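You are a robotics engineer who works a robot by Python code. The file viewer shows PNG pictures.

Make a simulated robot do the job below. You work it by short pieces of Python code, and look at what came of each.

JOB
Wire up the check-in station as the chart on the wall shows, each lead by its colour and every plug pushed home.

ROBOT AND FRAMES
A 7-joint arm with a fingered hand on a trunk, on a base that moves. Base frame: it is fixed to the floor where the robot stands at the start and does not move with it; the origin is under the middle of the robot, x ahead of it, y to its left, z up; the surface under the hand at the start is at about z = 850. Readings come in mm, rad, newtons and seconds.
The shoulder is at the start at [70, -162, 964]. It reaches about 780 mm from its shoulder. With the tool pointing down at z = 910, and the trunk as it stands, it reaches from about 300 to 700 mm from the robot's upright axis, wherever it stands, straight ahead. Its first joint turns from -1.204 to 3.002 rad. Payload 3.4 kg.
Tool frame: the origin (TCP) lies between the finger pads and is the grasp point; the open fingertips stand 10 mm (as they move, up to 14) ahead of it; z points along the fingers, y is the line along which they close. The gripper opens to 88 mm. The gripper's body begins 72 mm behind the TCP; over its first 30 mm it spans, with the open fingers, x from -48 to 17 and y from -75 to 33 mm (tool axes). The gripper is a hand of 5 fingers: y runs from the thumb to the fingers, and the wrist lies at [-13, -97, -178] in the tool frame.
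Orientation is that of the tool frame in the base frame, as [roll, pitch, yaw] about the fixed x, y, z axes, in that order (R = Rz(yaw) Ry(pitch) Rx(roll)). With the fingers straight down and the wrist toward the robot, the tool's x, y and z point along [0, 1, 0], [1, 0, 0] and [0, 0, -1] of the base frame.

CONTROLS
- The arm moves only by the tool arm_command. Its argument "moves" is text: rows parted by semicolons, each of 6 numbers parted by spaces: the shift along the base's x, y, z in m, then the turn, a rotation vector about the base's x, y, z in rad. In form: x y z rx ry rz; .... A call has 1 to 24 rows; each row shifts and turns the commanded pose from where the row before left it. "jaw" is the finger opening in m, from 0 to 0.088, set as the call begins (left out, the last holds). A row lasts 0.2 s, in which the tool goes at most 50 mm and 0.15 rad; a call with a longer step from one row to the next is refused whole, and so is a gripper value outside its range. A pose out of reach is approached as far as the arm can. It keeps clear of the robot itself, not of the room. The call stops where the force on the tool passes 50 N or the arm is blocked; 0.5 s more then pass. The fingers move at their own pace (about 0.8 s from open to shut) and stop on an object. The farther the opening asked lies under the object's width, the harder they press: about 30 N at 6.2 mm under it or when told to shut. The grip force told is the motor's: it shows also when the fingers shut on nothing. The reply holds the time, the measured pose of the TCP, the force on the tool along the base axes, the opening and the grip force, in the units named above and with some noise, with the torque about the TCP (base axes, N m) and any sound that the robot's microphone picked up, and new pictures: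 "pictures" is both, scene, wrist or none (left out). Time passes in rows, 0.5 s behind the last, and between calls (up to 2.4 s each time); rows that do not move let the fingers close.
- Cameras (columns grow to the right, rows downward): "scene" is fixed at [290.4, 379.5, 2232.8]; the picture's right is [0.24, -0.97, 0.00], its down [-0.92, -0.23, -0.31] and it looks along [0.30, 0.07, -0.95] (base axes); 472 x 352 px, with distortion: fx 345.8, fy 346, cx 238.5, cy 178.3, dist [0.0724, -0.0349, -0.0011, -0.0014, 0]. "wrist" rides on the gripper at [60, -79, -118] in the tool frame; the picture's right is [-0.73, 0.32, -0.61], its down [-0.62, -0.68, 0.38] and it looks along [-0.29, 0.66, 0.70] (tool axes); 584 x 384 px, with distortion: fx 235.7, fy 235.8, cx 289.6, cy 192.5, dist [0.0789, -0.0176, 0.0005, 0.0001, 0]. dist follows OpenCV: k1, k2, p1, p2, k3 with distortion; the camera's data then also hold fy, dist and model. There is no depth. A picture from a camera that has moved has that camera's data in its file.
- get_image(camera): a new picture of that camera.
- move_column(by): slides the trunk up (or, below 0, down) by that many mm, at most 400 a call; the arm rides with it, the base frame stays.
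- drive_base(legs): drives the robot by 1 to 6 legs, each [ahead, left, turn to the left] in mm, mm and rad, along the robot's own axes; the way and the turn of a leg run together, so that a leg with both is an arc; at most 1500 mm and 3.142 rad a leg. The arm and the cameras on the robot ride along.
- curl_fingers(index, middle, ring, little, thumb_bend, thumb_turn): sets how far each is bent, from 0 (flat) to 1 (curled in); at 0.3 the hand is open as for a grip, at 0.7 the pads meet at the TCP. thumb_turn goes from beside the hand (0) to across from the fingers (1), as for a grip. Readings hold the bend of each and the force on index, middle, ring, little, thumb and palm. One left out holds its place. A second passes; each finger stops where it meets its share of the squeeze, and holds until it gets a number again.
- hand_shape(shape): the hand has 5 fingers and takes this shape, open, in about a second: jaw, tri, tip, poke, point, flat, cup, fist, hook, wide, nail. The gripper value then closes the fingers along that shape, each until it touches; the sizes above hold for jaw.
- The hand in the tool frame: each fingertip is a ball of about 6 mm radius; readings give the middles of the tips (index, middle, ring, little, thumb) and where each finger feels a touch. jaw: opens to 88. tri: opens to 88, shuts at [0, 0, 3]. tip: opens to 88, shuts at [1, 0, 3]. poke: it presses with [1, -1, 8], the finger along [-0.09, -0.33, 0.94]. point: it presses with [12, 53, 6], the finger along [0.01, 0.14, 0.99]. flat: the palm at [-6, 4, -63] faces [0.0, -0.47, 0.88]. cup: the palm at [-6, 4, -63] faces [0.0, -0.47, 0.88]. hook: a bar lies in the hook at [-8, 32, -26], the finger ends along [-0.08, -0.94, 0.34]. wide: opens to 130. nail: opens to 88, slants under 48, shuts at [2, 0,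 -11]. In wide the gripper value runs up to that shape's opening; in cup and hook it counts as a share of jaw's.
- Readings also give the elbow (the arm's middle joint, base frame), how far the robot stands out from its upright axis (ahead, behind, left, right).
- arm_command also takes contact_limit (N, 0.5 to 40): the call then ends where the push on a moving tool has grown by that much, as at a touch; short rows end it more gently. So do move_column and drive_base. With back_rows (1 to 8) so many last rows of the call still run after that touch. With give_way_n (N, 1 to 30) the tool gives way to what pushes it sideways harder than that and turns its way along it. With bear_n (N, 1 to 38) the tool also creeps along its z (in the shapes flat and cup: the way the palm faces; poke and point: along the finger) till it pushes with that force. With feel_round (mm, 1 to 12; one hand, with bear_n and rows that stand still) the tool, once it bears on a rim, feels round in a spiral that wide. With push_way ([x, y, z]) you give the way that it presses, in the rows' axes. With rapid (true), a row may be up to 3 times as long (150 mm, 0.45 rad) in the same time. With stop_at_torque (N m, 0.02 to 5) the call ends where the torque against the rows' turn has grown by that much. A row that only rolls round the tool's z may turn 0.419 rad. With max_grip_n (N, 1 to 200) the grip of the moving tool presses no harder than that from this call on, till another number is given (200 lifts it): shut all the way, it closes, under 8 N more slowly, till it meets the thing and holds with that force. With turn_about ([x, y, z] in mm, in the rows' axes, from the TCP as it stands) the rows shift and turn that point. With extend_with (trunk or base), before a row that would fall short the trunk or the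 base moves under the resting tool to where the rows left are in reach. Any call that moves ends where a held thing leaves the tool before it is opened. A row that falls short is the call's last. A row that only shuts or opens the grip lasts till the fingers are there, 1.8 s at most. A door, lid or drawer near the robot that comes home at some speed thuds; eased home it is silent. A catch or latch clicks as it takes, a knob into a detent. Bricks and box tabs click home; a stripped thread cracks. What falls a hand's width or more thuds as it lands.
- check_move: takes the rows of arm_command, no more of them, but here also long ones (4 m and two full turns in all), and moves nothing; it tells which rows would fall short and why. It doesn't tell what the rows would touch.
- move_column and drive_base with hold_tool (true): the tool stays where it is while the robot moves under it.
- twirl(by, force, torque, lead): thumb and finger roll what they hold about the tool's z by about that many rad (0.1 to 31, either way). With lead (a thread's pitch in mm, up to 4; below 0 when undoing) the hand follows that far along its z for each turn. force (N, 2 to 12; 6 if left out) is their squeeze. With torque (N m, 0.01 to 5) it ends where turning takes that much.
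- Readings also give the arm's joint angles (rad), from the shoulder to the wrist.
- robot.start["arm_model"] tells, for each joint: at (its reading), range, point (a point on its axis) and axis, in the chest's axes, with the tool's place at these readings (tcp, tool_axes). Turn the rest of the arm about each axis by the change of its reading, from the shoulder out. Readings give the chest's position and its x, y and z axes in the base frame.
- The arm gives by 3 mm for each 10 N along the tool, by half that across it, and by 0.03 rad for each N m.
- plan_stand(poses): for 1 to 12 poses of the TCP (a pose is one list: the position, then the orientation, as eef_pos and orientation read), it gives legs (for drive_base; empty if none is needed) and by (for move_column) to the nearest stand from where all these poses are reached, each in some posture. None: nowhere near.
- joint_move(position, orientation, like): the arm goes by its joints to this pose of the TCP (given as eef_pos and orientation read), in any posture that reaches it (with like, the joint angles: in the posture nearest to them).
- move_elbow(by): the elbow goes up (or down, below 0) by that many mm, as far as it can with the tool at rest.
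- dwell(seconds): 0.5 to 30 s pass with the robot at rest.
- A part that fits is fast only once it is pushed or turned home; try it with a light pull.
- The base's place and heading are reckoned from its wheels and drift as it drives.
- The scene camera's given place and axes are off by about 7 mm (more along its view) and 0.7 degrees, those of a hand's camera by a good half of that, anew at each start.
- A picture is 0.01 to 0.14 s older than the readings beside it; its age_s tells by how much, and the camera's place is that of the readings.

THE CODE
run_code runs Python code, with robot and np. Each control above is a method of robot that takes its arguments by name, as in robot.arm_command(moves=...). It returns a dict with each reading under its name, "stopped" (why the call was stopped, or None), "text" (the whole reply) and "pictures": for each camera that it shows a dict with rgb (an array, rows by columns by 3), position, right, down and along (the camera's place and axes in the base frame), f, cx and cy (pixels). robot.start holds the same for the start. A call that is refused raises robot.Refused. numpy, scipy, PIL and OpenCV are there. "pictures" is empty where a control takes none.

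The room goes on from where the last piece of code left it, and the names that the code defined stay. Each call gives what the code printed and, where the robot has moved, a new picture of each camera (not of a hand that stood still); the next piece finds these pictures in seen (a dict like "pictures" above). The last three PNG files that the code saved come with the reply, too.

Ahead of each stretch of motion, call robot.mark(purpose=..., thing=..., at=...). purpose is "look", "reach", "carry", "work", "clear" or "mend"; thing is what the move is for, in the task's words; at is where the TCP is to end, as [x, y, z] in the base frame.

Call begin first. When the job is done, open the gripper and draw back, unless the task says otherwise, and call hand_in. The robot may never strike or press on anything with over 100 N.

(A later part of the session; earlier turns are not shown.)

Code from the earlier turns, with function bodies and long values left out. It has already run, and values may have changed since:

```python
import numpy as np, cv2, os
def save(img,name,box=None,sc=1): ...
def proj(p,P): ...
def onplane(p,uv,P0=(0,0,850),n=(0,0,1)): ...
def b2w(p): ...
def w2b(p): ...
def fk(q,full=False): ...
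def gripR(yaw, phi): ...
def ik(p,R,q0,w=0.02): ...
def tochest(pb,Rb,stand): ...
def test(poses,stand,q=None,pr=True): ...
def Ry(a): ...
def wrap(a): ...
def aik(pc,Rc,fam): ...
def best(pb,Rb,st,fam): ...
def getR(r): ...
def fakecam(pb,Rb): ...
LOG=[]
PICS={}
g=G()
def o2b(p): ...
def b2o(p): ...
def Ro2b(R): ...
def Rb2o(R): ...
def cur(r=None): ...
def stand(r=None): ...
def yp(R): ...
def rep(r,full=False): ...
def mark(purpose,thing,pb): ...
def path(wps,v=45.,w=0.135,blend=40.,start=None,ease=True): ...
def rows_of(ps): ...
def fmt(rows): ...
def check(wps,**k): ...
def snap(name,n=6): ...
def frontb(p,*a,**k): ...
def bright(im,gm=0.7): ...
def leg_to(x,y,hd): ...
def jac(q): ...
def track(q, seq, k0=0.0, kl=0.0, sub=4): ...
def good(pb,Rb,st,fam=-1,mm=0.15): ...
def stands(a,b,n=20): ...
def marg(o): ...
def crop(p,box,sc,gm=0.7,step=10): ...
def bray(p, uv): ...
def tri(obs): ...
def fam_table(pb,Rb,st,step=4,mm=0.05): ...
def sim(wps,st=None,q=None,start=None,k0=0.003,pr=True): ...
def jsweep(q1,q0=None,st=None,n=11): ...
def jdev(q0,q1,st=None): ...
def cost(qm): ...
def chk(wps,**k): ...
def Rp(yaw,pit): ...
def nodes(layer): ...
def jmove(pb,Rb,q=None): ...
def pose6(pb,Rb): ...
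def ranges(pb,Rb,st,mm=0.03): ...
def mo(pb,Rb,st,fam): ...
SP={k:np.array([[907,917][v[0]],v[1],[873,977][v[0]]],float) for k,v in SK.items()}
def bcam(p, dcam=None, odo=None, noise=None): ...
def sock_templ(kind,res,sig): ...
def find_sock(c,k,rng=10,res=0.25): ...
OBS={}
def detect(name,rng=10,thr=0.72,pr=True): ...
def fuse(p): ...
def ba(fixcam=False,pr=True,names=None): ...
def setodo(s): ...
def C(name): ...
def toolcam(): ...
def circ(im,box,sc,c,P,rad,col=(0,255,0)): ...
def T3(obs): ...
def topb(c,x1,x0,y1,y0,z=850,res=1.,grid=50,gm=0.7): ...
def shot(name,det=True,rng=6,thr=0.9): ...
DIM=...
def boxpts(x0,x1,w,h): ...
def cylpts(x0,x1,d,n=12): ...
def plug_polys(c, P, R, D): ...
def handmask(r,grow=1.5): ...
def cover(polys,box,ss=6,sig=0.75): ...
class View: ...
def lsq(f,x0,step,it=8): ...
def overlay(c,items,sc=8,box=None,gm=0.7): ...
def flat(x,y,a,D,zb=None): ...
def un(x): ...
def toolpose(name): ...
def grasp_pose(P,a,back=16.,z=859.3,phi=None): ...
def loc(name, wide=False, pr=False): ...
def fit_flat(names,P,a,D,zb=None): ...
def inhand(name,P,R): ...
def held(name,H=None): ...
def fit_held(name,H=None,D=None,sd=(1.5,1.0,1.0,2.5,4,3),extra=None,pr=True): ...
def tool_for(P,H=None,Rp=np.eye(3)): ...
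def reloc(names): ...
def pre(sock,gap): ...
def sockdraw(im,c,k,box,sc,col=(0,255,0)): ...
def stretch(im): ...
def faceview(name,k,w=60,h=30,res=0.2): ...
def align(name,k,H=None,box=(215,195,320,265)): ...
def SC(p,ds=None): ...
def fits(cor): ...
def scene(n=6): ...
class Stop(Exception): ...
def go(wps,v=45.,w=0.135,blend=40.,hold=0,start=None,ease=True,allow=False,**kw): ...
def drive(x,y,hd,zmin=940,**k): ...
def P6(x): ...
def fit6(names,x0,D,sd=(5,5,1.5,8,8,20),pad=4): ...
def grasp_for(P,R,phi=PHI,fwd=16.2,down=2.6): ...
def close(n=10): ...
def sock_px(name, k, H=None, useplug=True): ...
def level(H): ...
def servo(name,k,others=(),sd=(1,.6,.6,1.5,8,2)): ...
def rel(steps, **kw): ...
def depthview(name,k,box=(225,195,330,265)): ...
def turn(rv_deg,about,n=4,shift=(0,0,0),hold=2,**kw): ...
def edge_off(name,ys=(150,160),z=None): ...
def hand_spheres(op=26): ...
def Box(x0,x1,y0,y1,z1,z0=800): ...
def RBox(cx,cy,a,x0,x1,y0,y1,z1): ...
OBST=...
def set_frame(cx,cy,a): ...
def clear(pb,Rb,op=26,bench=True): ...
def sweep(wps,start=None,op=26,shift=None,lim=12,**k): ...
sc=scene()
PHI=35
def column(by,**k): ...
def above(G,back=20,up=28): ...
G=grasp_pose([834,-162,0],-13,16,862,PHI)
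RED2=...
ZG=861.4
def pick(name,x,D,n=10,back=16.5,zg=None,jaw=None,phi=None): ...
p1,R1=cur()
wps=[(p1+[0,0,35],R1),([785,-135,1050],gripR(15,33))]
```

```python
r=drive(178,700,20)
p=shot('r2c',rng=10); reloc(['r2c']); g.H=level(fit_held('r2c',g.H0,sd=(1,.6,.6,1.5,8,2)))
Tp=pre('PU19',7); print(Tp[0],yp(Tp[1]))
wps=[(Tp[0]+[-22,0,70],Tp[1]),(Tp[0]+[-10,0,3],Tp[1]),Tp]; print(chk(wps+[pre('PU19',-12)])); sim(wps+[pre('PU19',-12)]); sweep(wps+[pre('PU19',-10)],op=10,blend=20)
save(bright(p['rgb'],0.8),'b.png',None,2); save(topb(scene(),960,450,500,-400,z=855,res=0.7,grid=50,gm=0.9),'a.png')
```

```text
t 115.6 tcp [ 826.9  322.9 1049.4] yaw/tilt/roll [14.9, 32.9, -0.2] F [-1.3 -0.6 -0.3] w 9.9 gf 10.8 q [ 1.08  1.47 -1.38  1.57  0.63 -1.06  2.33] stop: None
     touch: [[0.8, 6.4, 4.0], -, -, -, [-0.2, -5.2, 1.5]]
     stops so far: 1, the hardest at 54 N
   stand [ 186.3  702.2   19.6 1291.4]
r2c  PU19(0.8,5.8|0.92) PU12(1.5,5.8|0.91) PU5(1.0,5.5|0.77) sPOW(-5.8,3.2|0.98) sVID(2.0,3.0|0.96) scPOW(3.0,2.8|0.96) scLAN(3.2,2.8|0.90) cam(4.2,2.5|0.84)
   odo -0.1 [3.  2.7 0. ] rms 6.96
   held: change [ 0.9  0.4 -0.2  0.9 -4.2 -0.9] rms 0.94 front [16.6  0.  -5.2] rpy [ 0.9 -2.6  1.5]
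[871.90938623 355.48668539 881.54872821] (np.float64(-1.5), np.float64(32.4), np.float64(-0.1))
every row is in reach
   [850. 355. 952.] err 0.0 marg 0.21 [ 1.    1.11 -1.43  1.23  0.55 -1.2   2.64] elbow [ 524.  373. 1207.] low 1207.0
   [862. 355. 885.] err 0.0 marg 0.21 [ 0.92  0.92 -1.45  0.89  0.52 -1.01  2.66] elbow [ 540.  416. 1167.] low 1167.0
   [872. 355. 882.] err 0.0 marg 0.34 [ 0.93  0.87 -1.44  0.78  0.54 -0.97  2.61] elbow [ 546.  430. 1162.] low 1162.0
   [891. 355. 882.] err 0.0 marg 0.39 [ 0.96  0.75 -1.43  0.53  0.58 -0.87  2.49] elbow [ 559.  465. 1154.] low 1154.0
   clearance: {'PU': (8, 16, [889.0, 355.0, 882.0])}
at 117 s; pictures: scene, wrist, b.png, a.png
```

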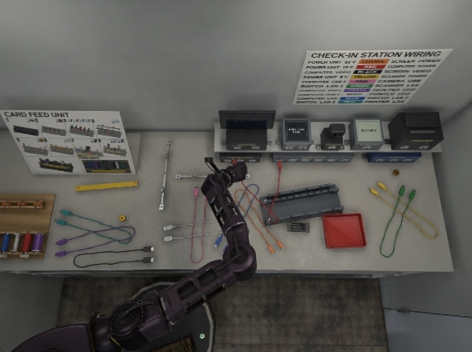

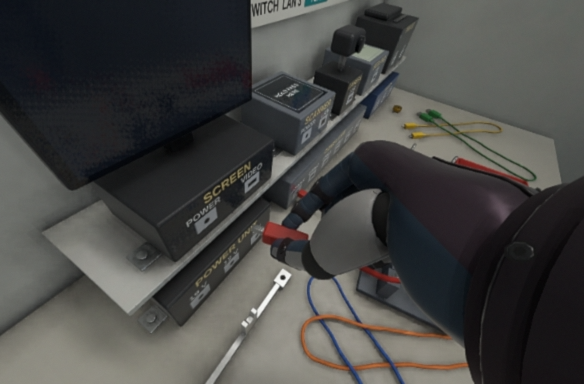

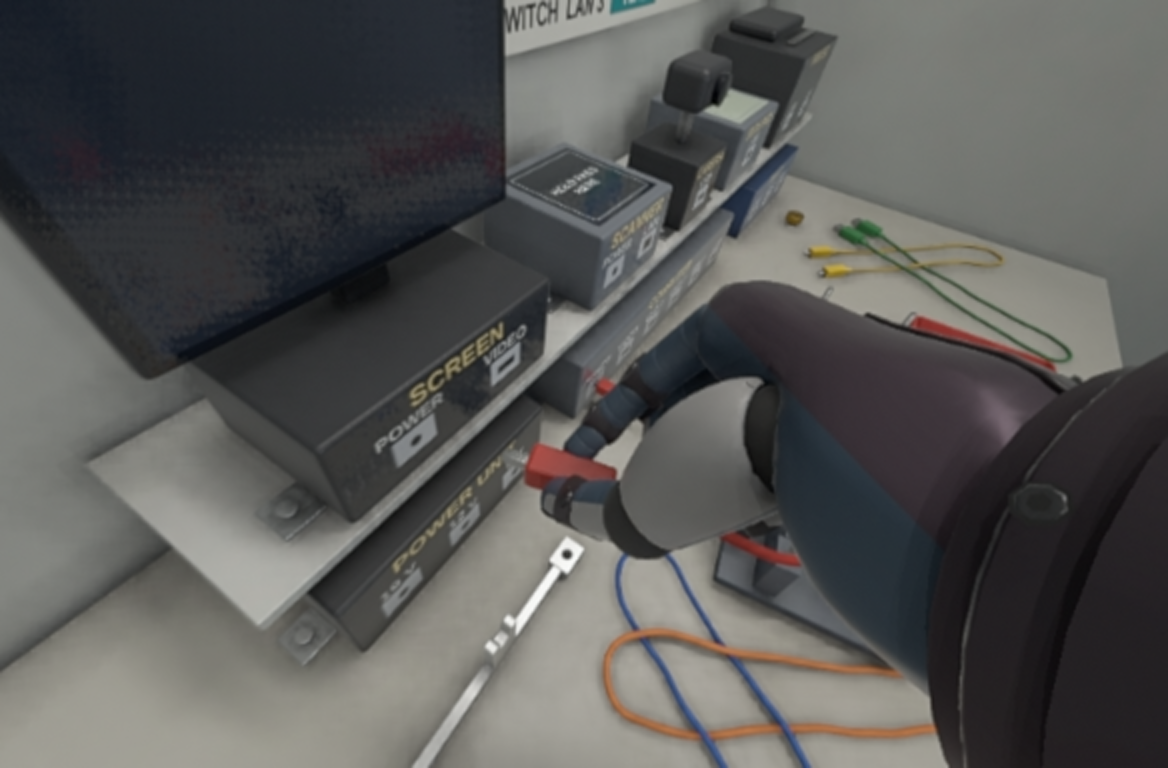

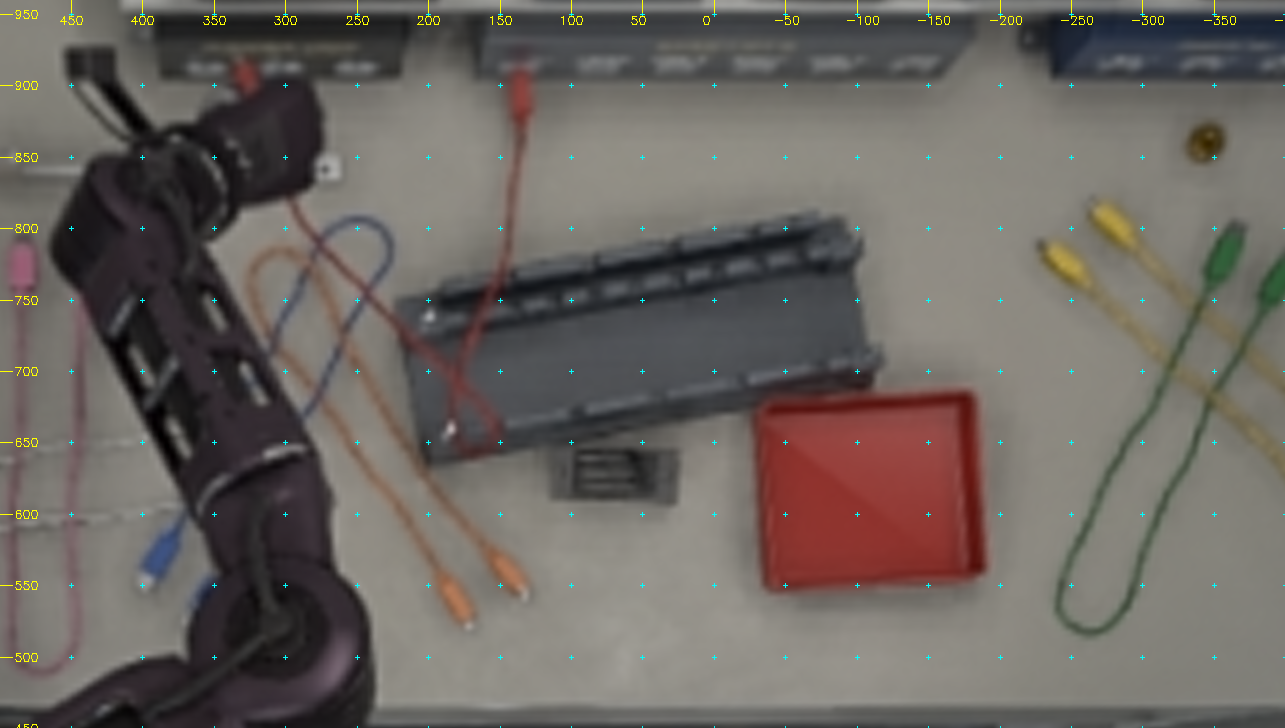

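```python
import inspect
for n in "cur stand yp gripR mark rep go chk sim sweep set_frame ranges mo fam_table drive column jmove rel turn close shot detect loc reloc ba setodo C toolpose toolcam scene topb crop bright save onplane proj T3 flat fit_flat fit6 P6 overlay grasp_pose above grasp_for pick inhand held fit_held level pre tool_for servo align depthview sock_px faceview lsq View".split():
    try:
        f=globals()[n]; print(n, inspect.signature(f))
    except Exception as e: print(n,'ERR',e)
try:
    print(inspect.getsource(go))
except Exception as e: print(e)
print(SP); print(DIM); print(vars(g).keys())
```

```text
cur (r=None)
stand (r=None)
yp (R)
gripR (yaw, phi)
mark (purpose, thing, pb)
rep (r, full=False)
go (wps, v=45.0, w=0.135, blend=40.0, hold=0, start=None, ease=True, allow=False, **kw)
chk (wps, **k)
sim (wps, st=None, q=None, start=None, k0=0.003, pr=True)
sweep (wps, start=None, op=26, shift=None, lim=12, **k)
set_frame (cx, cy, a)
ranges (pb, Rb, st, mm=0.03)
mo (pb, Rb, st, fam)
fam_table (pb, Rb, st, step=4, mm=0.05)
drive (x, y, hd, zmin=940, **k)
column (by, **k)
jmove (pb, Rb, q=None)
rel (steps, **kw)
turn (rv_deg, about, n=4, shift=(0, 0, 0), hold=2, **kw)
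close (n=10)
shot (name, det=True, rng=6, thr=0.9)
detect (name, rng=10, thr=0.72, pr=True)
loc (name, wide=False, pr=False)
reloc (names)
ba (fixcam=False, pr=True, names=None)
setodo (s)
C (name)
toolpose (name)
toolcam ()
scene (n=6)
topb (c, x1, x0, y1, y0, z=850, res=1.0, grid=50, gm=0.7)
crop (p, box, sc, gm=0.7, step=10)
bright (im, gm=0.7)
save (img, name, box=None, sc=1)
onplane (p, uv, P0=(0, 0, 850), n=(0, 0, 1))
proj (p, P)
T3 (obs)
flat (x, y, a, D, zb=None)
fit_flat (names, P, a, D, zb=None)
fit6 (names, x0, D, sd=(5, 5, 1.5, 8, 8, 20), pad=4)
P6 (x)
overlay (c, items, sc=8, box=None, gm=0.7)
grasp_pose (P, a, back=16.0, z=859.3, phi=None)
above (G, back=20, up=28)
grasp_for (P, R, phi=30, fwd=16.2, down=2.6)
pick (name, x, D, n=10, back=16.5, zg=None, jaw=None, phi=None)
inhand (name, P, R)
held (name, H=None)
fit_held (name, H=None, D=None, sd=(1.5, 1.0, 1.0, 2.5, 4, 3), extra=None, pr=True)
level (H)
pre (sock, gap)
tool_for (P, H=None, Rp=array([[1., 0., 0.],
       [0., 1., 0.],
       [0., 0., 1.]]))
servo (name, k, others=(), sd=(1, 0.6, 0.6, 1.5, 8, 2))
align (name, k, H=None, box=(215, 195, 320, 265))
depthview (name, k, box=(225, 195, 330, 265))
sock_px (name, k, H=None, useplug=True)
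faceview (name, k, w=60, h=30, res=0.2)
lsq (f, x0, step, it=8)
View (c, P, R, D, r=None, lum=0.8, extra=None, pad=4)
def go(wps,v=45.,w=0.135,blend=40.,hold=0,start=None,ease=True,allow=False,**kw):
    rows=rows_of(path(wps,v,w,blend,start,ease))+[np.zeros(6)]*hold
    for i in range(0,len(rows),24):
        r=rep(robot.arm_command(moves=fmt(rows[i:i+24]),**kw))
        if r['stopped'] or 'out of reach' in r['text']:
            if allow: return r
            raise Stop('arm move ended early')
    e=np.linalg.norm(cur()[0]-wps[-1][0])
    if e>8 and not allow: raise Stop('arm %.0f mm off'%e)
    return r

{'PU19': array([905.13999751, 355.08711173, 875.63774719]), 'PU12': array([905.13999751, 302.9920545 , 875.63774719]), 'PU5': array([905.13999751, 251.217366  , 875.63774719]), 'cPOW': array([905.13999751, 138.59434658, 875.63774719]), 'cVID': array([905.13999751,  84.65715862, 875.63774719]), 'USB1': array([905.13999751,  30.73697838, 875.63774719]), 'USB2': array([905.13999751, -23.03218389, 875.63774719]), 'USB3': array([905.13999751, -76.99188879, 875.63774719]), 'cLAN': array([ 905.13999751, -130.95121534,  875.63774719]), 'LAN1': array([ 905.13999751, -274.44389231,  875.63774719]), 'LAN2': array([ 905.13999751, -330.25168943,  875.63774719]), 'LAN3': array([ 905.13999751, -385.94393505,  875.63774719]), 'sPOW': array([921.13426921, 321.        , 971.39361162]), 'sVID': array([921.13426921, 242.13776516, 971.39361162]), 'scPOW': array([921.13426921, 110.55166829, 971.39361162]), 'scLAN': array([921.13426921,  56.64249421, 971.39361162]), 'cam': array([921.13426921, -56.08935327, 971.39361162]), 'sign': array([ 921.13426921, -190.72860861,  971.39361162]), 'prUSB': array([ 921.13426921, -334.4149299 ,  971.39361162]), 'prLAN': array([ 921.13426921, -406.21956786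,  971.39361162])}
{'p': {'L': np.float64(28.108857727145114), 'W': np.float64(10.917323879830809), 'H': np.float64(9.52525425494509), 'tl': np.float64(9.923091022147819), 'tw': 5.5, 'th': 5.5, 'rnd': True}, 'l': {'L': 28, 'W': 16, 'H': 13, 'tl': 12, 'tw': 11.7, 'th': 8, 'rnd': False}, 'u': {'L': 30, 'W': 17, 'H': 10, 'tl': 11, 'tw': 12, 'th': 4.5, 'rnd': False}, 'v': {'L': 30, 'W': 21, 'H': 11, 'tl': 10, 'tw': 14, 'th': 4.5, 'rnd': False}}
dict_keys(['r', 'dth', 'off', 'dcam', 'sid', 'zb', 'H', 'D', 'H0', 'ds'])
at 117 s; pictures: none, as the robot has not moved
```

```python
SP['sPOW'][1]=313.7
detect('r2c',10,0.85); reloc(['r2c']); loc('r2c',pr=True)
print(cur()[0],yp(cur()[1]),stand())
save(cv2.resize(bright(PICS['r2c']['rgb']).astype(np.uint8),None,fx=2,fy=2,interpolation=cv2.INTER_CUBIC),'a')
sc=scene(); save(topb(sc,1060,440,1100,-520,res=1.0),'b')
```

```text
r2c  PU19(1.0,1.2|0.93) PU12(1.0,1.2|0.92) PU5(-0.2,1.2|0.76) sPOW(1.2,0.5|0.98) sVID(1.0,0.2|0.97) scPOW(0.8,0.5|0.96) scLAN(0.5,0.5|0.90) cam(1.0,0.5|0.84)
   odo -0.02 [ 3.4 -0.   0. ] rms 0.38
   loc r2c [ 0.  -0.  -0.1] [-0.09 -0.03 -0.01] rms 0.39
[ 825.04370965  322.17407841 1049.4       ] (np.float64(15.0), np.float64(32.9), np.float64(-0.2)) (np.float64(183.37019138773064), np.float64(699.6155519700868), np.float64(19.8140620492627), 1291.4)
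Traceback (most recent call last):
  File "code88", line 5, in <module>
    save(cv2.resize(bright(PICS['r2c']['rgb']).astype(np.uint8),None,fx=2,fy=2,interpolation=cv2.INTER_CUBIC),'a')
    ~~~~^^^^^^^^^^^^^^^^^^^^^^^^^^^^^^^^^^^^^^^^^^^^^^^^^^^^^^^^^^^^^^^^^^^^^^^^^^^^^^^^^^^^^^^^^^^^^^^^^^^^^^^^^^
  File "code1", line 12, in save
    Image.fromarray(img.astype(np.uint8)).save(name)
    ~~~~~~~~~~~~~~~~~~~~~~~~~~~~~~~~~~~~~~~~~~^^^^^^
ValueError: unknown file extension:
at 117 s; pictures: none, as the robot has not moved
```

```python
save(cv2.resize(bright(PICS['r2c']['rgb']).astype(np.uint8),None,fx=2,fy=2,interpolation=cv2.INTER_CUBIC),'a.png')
sc=scene(); save(topb(sc,1060,440,1100,-520,res=1.0),'b.png')
```

```text
at 117 s; pictures: a.png, b.png
```

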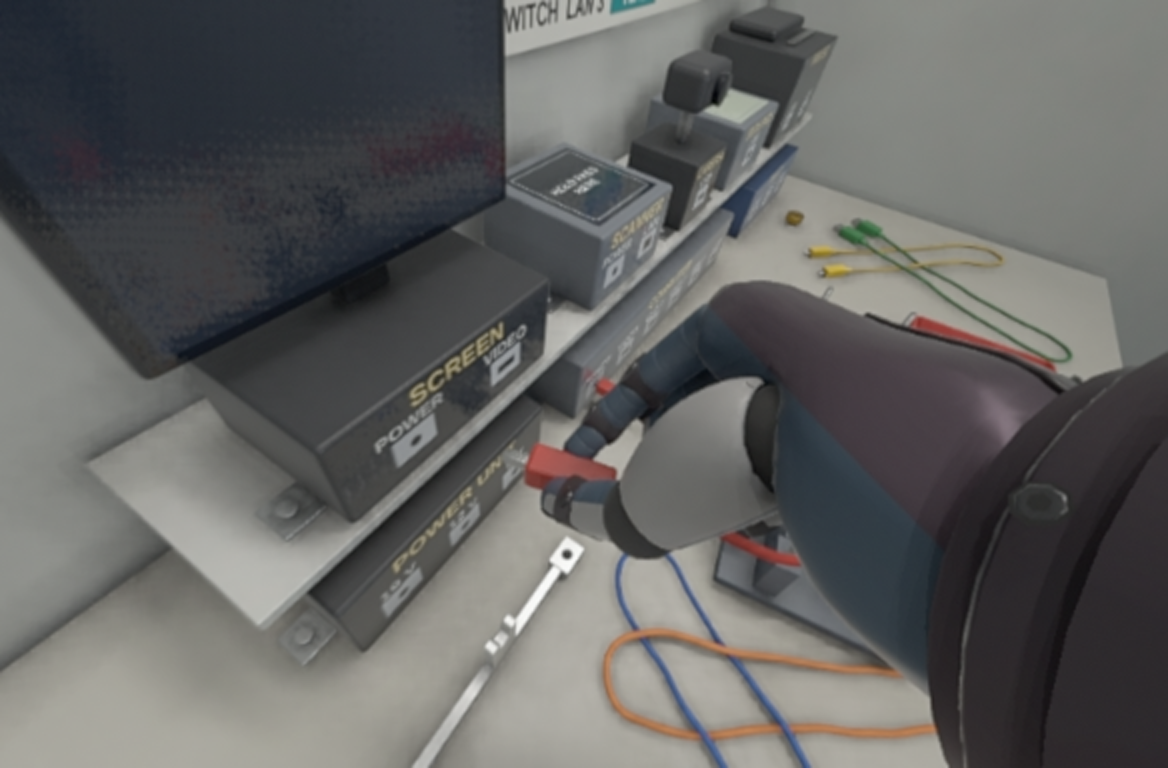

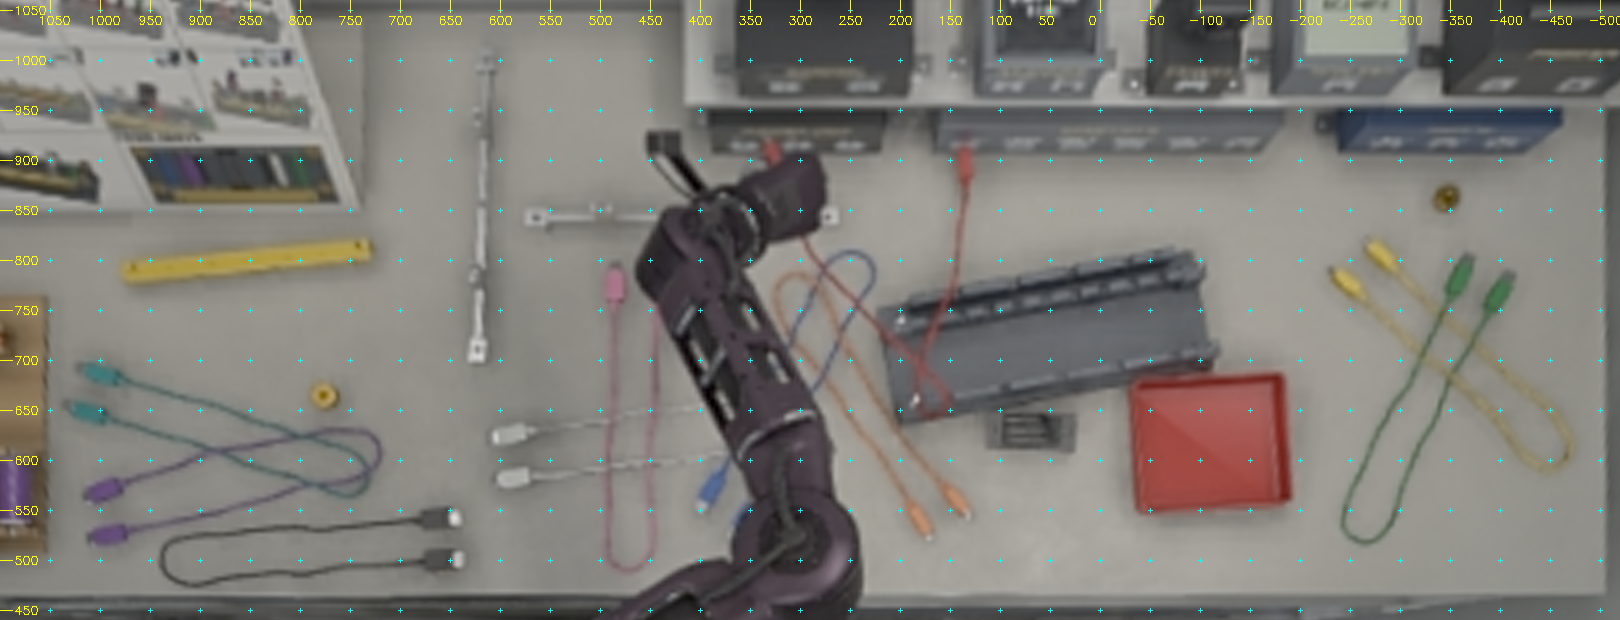

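```python
print(list(PICS.keys()))
vis=[]
for k in PICS:
    try:
        c=C(k); uv=proj(c,[[840,345,860]])[0]
        if np.isfinite(uv).all() and 10<uv[0]<574 and 10<uv[1]<374: vis.append(k); print(k,uv.round(),np.linalg.norm(c['position']-[840,345,860]).round(),c['position'].round())
    except Exception as e: print(k,e)
print(OBST.keys())
print(g.r['fingertips'])
```

```text
['look1', 'w1', 'look2', 'look3', 'look4', 'look5', 'look6', 'look7', 'look8', 'look9', 'f1', 'f2', 'f3', 'f4', 'f5', 'r1a', 'r1b', 'r1c', 'r1d', 'r1e', 'r1f', 'r1g', 'r1h', 'r1i', 'm1', 'm2', 'm3', 'm4', 'm5', 'm6', 'm7', 'm8', 'm9', 'm10', 'm11', 'm12', 'm13', 'm14', 'm15', 'm16', 'm17', 'm18', 'm19', 'r2a', 'r2a_g', 'r2b', 'r2c']
r2c [249. 326.] 331.0 [ 791.  399. 1183.]
dict_keys(['PU', 'comp', 'switch', 'shelf', 'upper', 'printer', 'camhead', 'monitor', 'wall', 'rwall', 'tray', 'heatsink', 'rail', 'rail2', 'board', 'sign', 'f_rear', 'f_front', 'f_plate', 'f_pinRR', 'f_pinRL', 'f_pinFR', 'f_pinFL'])
[[1.1, 10.2, 3.0], [-7.1, -2.6, -49.6], [-21.4, -3.0, -55.2], [-31.4, -5.0, -58.9], [0.2, -9.8, 1.8]]
at 117 s; pictures: none, as the robot has not moved
```

```python
c=C('r2c'); im=crop(c,[215,260,305,350],10)
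for z in (851,861,871):
    for y in (335,355):
        uv=proj(c,[[841,y,z]])[0]; cv2.drawMarker(im,tuple(np.round((uv-[215,260]+.5)*10).astype(int)),(0,255,0) if z==851 else (255,0,0),0,8)
save(im,'a.png'); print(OBST['rail'])
Tp=pre('PU19',7); print(Tp[0],yp(Tp[1]))
wps=[(Tp[0]+[-22,0,70],Tp[1]),(Tp[0]+[-10,0,3],Tp[1]),Tp]
sweep(wps,op=10); print(chk(wps)); sim(wps)
```

```text
(array([844., 418., 832.]), array([ 12., 160.,  32.]), array([[1., 0., 0.],
       [0., 1., 0.],
       [0., 0., 1.]]))
[871.90938623 355.48668539 881.54872821] (np.float64(-1.5), np.float64(32.4), np.float64(-0.1))
   clearance: all over 12
every row is in reach
   [850. 355. 952.] err 0.0 marg 0.21 [ 1.    1.1  -1.43  1.23  0.55 -1.21  2.64] elbow [ 524.  372. 1207.] low 1207.0
   [862. 355. 885.] err 0.0 marg 0.21 [ 0.92  0.92 -1.45  0.89  0.52 -1.01  2.66] elbow [ 540.  415. 1167.] low 1167.0
   [872. 355. 882.] err 0.0 marg 0.34 [ 0.93  0.86 -1.44  0.78  0.54 -0.97  2.62] elbow [ 546.  429. 1162.] low 1162.0
at 117 s; pictures: scene, wrist, a.png
```

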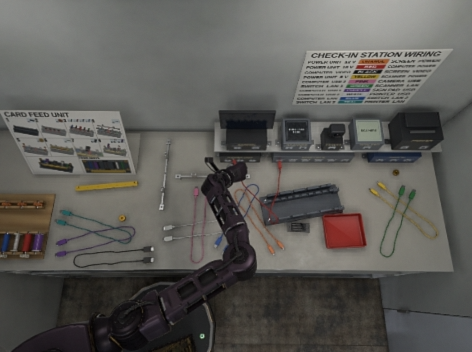

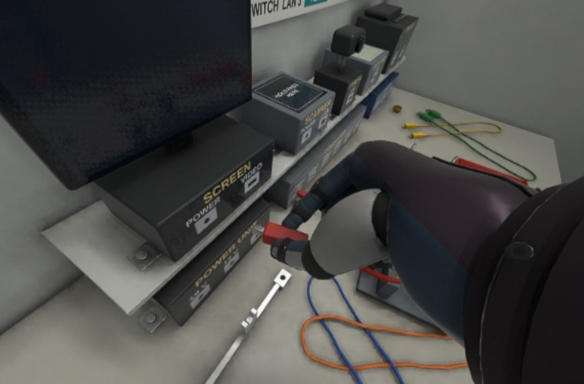

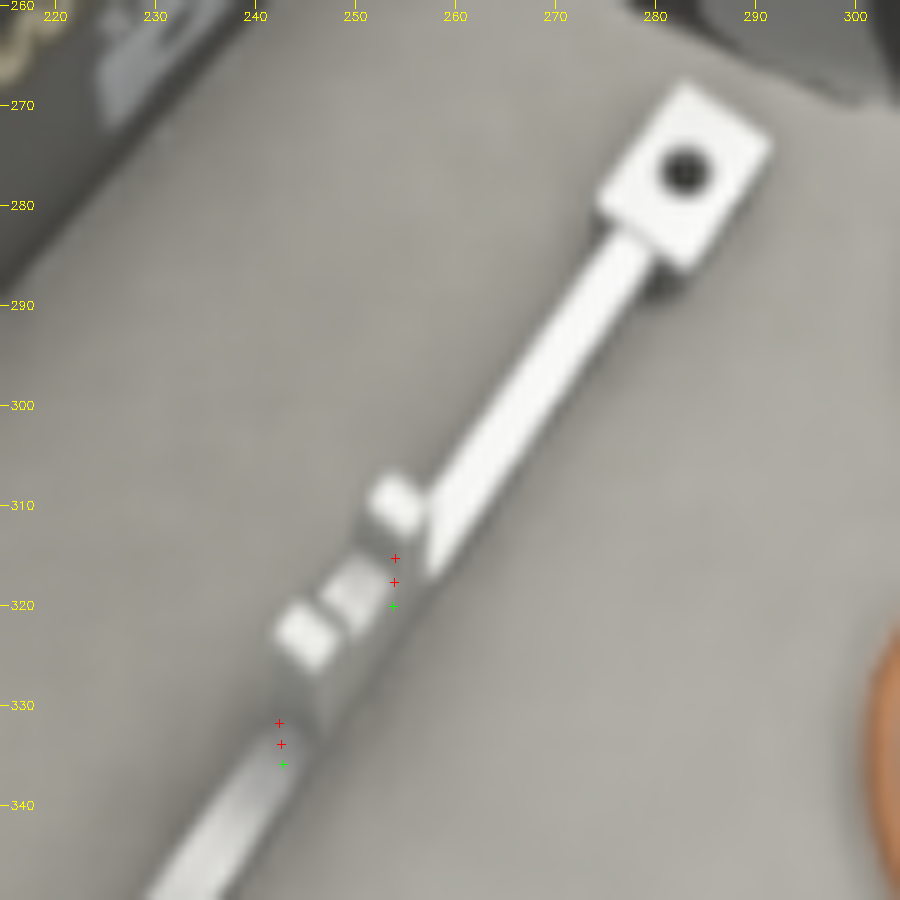

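```python
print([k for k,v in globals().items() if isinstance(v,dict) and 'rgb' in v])
sc=scene(12)
uv=proj(sc,[[841,420,860]])[0]; print(uv)
b=[int(uv[0])-50,int(uv[1])-45,int(uv[0])+50,int(uv[1])+40]
s0=robot.start['pictures']['scene']
save(np.vstack([crop(s0,b,10),crop(sc,b,10)]),'a.png')
```

```text
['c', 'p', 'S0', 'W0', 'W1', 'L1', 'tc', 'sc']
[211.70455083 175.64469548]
at 117 s; pictures: a.png
```

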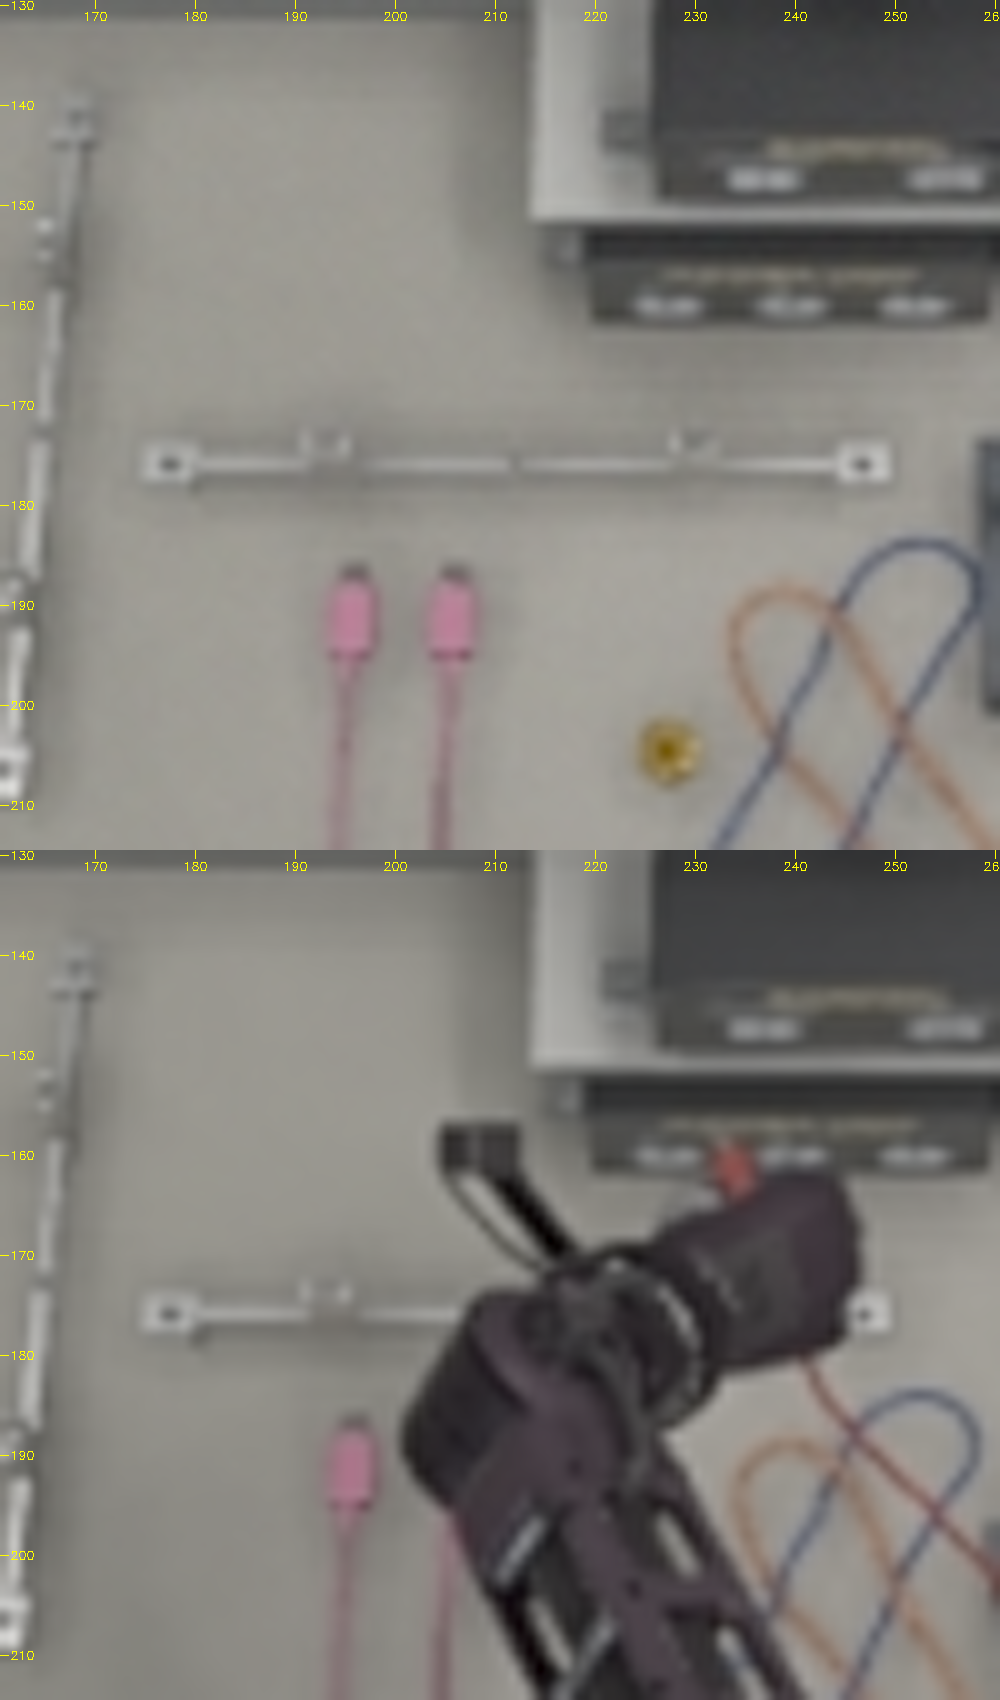

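```python
print('hole',T3([(sc,(246.6,175.8)),('r2c',(283,277))]))
print('lugR',T3([(sc,(231.9,173.6)),('r2c',(254,309.7))]))
print('lugL',T3([(sc,(228.2,173.6)),('r2c',(245,323))]))
print('bar',T3([(sc,(233.2,175.9)),('r2c',(258.5,313))]))
for z in (855,865,875,885,895): print(z,onplane(sc,(228.2,173.6),(0,0,z)).round(1),onplane(C('r2c'),(245,323),(0,0,z)).round(1),'|',onplane(sc,(246.6,175.8),(0,0,z)).round(1),onplane(C('r2c'),(283,277),(0,0,z)).round(1))
# the side poster shows the parts
save(crop(sc,[0,105,145,200],8),'a.png')
```

```text
hole (array([840.2, 274.2, 862. ]), [0.1, 0.1])
lugR (array([841.2, 334.6, 888.3]), [0.7, 0.7])
lugL (array([841.1, 350. , 887.5]), [0.4, 0.4])
bar (array([838.2, 329.7, 867.5]), [0.6, 0.6])
855 [[852.  351.4 855. ]] [[847.1 344.2 855. ]] | [[842.5 274.1 855. ]] [[841.4 271.5 855. ]]
865 [[848.6 351.1 865. ]] [[845.4 345.9 865. ]] | [[839.2 274.3 865. ]] [[839.8 275.4 865. ]]
875 [[845.1 350.7 875. ]] [[843.6 347.6 875. ]] | [[835.8 274.5 875. ]] [[838.3 279.3 875. ]]
885 [[841.7 350.3 885. ]] [[841.9 349.2 885. ]] | [[832.4 274.7 885. ]] [[836.7 283.2 885. ]]
895 [[838.2 350.  895. ]] [[840.2 350.9 895. ]] | [[829.  274.9 895. ]] [[835.2 287.1 895. ]]
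at 117 s; pictures: a.png
```

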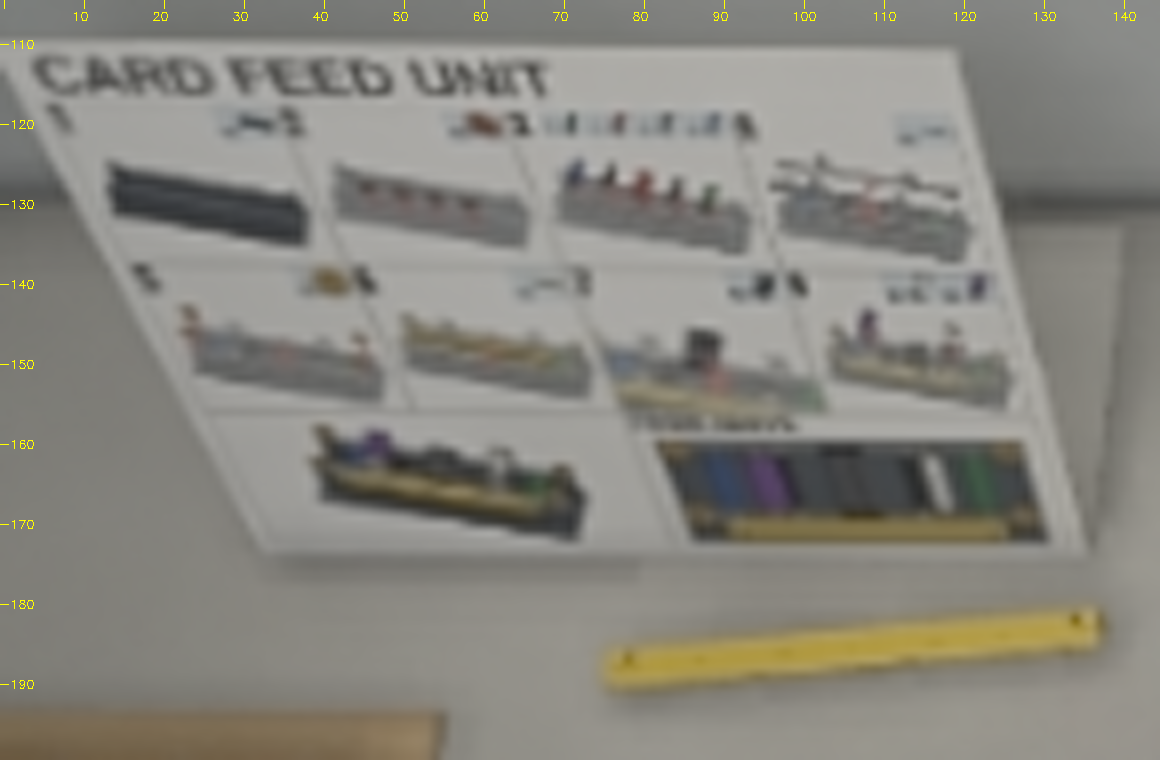

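```python
OBST['fork']=RBox(841,342.5,0,-4,4,-12,12,889)
OBST['rail']=RBox(841,418,0,-10,10,-160,160,868)
Tp=pre('PU19',7)
wps=[(Tp[0]+[-18,18,70],Tp[1]),(Tp[0]+[-4,17,1],Tp[1]),Tp]
sweep(wps,op=10,blend=12); print(chk(wps))
mark('carry','red lead plug',Tp[0])
go(wps,v=24,blend=14,hold=1)
shot('r2d',det=False); OBS['r2d']={}
im=servo('r2d','PU19',('PU12','PU5'))
save(im,'a.png')
```

```text
clearance: {'fork': (-6, 9, [872.0, 355.0, 882.0])}
every row is in reach
t 119.5 tcp [872.5 354.3 880.3] yaw/tilt/roll [-1.2, 32.3, 0.1] F [-0.4  1.1  0.9] w 9.7 gf 9.9 q [ 0.92  0.87 -1.41  0.8   0.52 -0.98  2.61] stop: None
     touch: [[-0.1, 6.4, 2.9], [-7.8, 24.3, -25.1], -, -, [0.1, -6.0, 1.6]]
     joints allow a turn about the tool's z of: [0.524, -1.396]
     stops so far: 1, the hardest at 54 N
   held: change [ 0.5  0.5 -0.3  0.2  1.3  0.7] rms 0.77 front [16.2  0.5 -6.6] rpy [0.2 2.9 3.1]
    PU19 d[ 0.3 -0.6] R2 0.92 PU12 d[-0.1 -0.2] R2 0.97 PU5 d[-0.2 -0.3] R2 0.97
   loc r2d [-0.1  0.5  0.1] [-0.01 -0.    0.05] rms 0.49
   tip - socket [-7.5  0.2 -3.2] rpy [0.5 5.5 1.8]
at 120 s; pictures: scene, wrist, a.png
```

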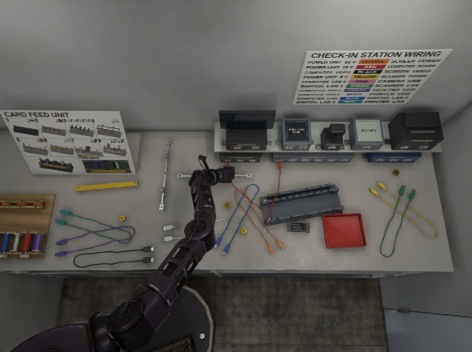

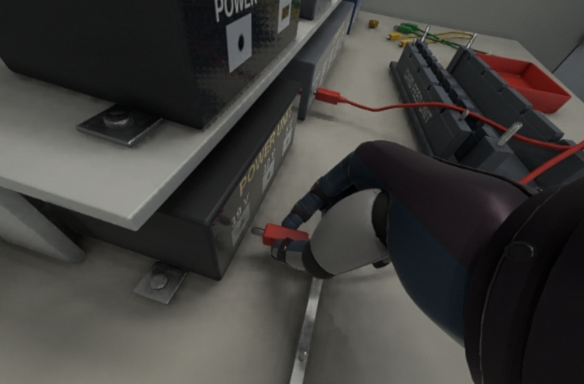

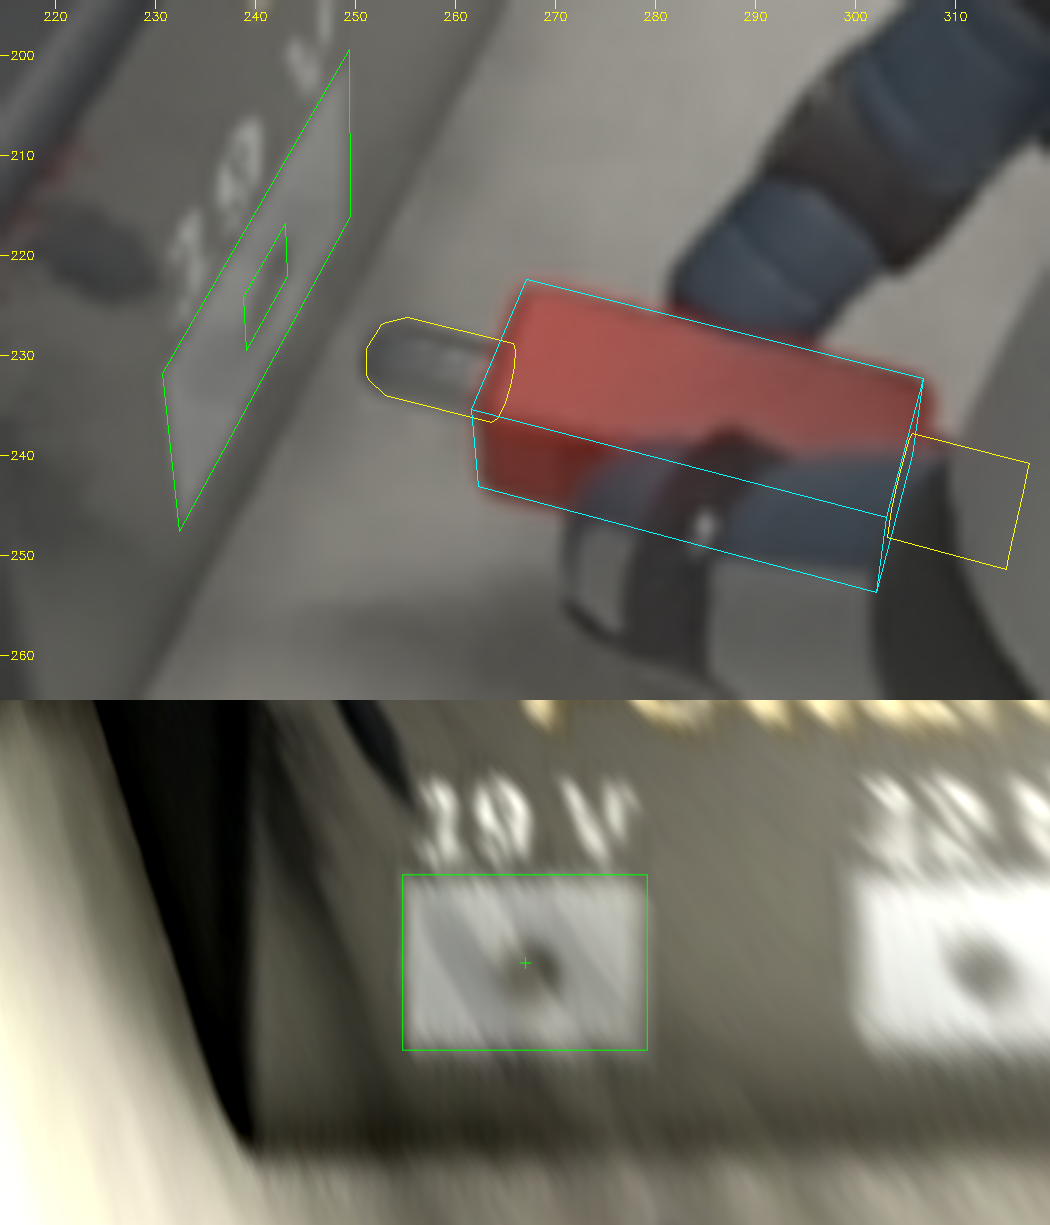

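```python
S=hand_spheres(10); p_,R_=cur()
for i,s in enumerate(S): print(i,s.round(),(R_@s[:3]+p_).round())
print([l.get('touch') for l in LOG[-4:]], g.r['finger forces'])
sc=scene(10); save(crop(sc,[165,150,265,215],10),'a.png')
c=C('r2d'); im=crop(c,[250,220,420,384],6)
for P in ([841,350,888],[841,334.6,888],[841,354,867],[841,400,867],[841,450,867],[840,274,862]):
    uv=proj(c,[P])[0]; cv2.drawMarker(im,tuple(np.round((uv-[250,220]+.5)*6).astype(int)),(0,255,0),0,8)
save(im,'b.png')
```

```text
0 [ 0. 11.  3.  6.] [874. 343. 878.]
1 [  2.  14. -10.   7.] [869. 340. 890.]
2 [  4.  25. -27.   8.] [861. 330. 905.]
3 [  7.  24. -46.   9.] [853. 331. 923.]
4 [  9.  17. -64.  11.] [846. 338. 939.]
5 [ -8.   6. -20.   7.] [855. 349. 893.]
6 [ -8.  30. -22.   8.] [854. 325. 895.]
7 [ -8.  18. -64.  10.] [831. 337. 930.]
8 [-22.   3. -26.   7.] [840. 352. 891.]
9 [-23.  26. -26.   8.] [839. 329. 890.]
10 [-24.  16. -66.  10.] [817. 339. 923.]
11 [-34.   1. -34.   7.] [826. 354. 891.]
12 [-37.  20. -36.   8.] [822. 335. 891.]
13 [-38.  17. -53.   8.] [812. 339. 905.]
14 [-39.  14. -68.  10.] [803. 342. 917.]
15 [-31.  -7. -52.   6.] [819. 362. 908.]
16 [ -0. -11.   2.   7.] [874. 365. 878.]
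17 [ -1. -15. -12.   8.] [866. 369. 890.]
18 [ -1. -28. -39.  12.] [851. 383. 913.]
19 [ -3. -28. -65.  15.] [836. 383. 934.]
20 [ -5. -25. -85.  18.] [823. 380. 950.]
21 [-33.  -5. -85.  15.] [799. 361. 935.]
22 [ -33.  -30. -100.   18.] [792. 386. 947.]
23 [  0.  -5. -85.  17.] [827. 360. 952.]
24 [ -13.  -55. -122.   35.] [797. 411. 977.]
25 [ -13.  -76. -150.   40.] [ 783.  432. 1000.]
26 [ -13.  -97. -178.   50.] [ 768.  453. 1024.]
27 [  63.  -87. -126.   20.] [ 860.  441. 1021.]
28 [  35.  -82. -132.   10.] [ 833.  437. 1011.]
[[[0.8, 6.6, 3.1], None, None, None, [-0.3, -5.0, 2.5]], [[0.6, 6.7, 3.2], None, None, None, [0.5, -4.9, 1.8]], [[0.8, 6.4, 4.0], None, None, None, [-0.2, -5.2, 1.5]], [[-0.1, 6.4, 2.9], [-7.8, 24.3, -25.1], None, None, [0.1, -6.0, 1.6]]] [8.2, 1.4, 0.4, 0.0, 8.3, 0.0]
at 122 s; pictures: a.png, b.png
```

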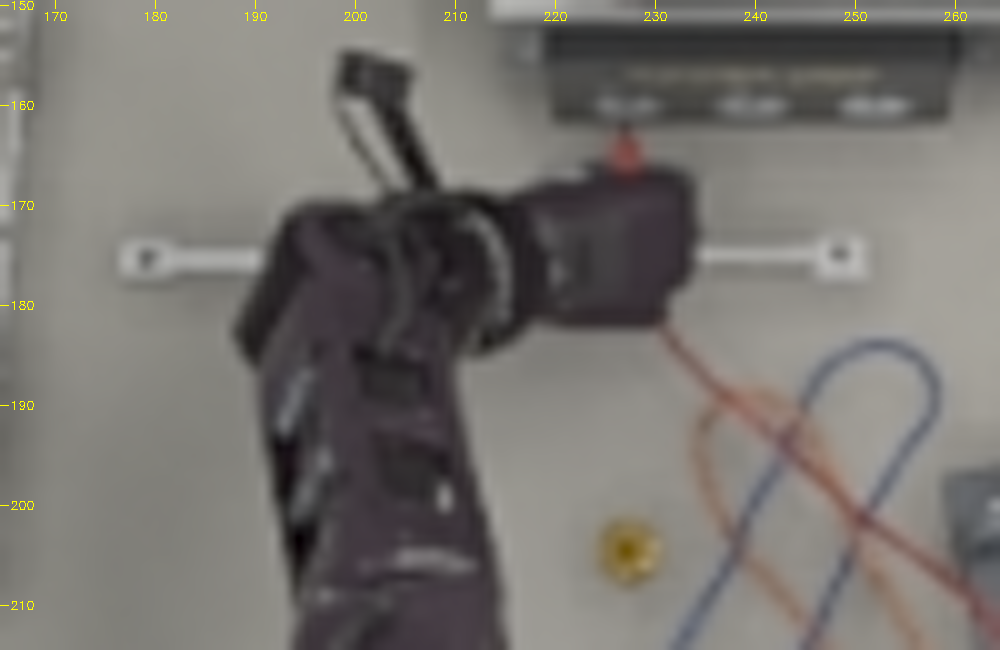

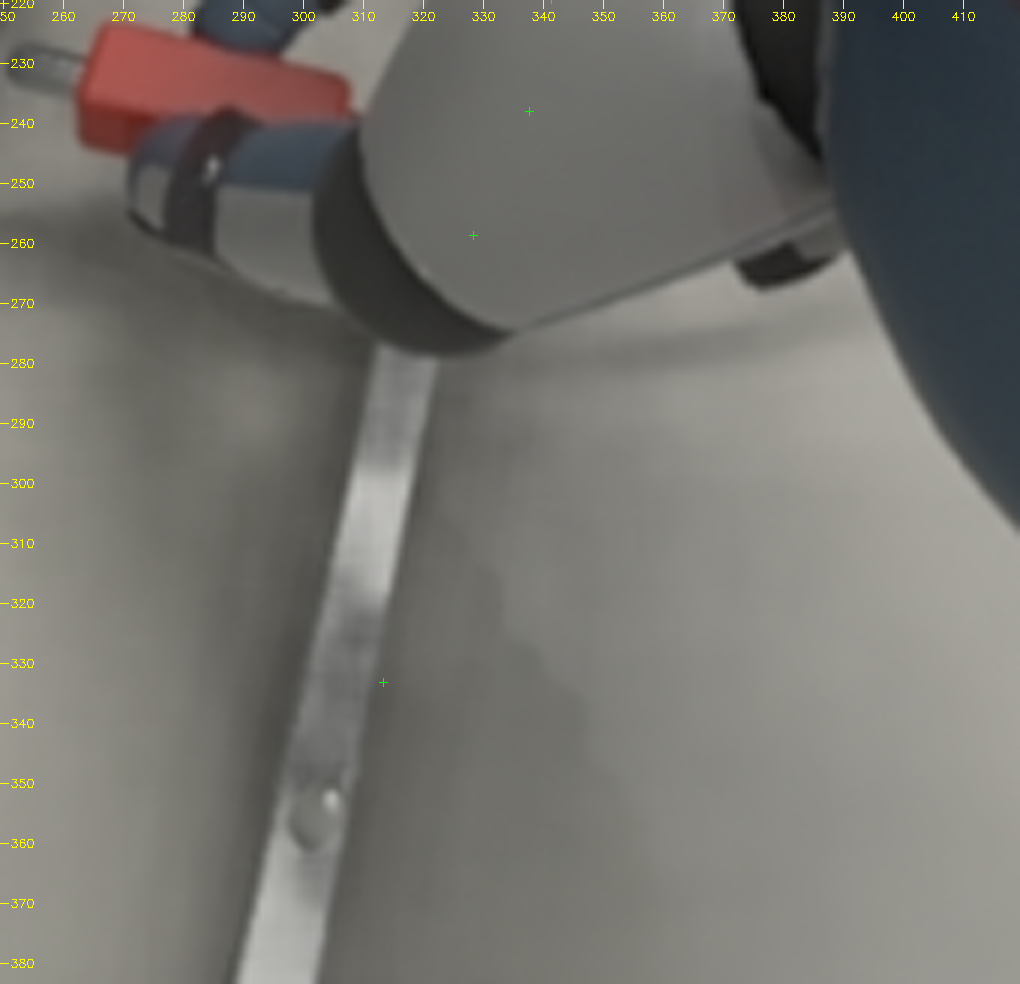

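```python
P,R=held('r2d'); tip=P+R[:,0]*g.D['tl']
mark('carry','red lead plug',cur()[0]+[0,1,3.2])
r=turn([-10,0,-1.5],tip,n=3,shift=(0.5,-0.2,3.2),hold=2)
shot('r2e',det=False); OBS['r2e']={}
im=servo('r2e','PU19',('PU12','PU5'))
save(im,'a.png')
sc=scene(10); save(crop(sc,[165,150,265,215],10),'b.png')
```

```text
t 123.4 tcp [872.2 355.3 884.1] yaw/tilt/roll [-3.0, 32.4, -9.7] F [-0.3 -0.1 -1.2] w 8.9 gf 9.8 q [ 0.92  0.78 -1.46  0.73  0.39 -1.1   2.67] stop: None
     mean force: [-0.13, -0.4, 0.37]
     touch: [[-0.6, 5.9, 3.1], -, -, -, [-0.4, -6.7, 3.3]]
     joints allow a turn about the tool's z of: [0.349, -1.745]
     stops so far: 1, the hardest at 54 N
    [8.2, 0.1, 0.1, 0.0, 8.3, 0.1] [1.1, 10.2, 3.0] [0.1, -10.4, 1.5] M [0.002 0.01  0.01 ]
   held: change [ 0.8  0.4 -0.3  0.8  1.1  0.8] rms 0.82 front [16.5  0.5 -6.5] rpy [0.8 2.7 3.2]
    PU19 d[0.6 0.4] R2 0.89 PU12 d[ 0.4 -0.2] R2 0.97 PU5 d[ 0.2 -0.3] R2 0.96
   loc r2e [ 0.5 -0.4 -0.2] [-0.06  0.02  0.04] rms 0.77
   tip - socket [-7.  -1.4 -0.2] rpy [-8.8  5.3 -0.7]
at 125 s; pictures: scene, wrist, a.png, b.png
```

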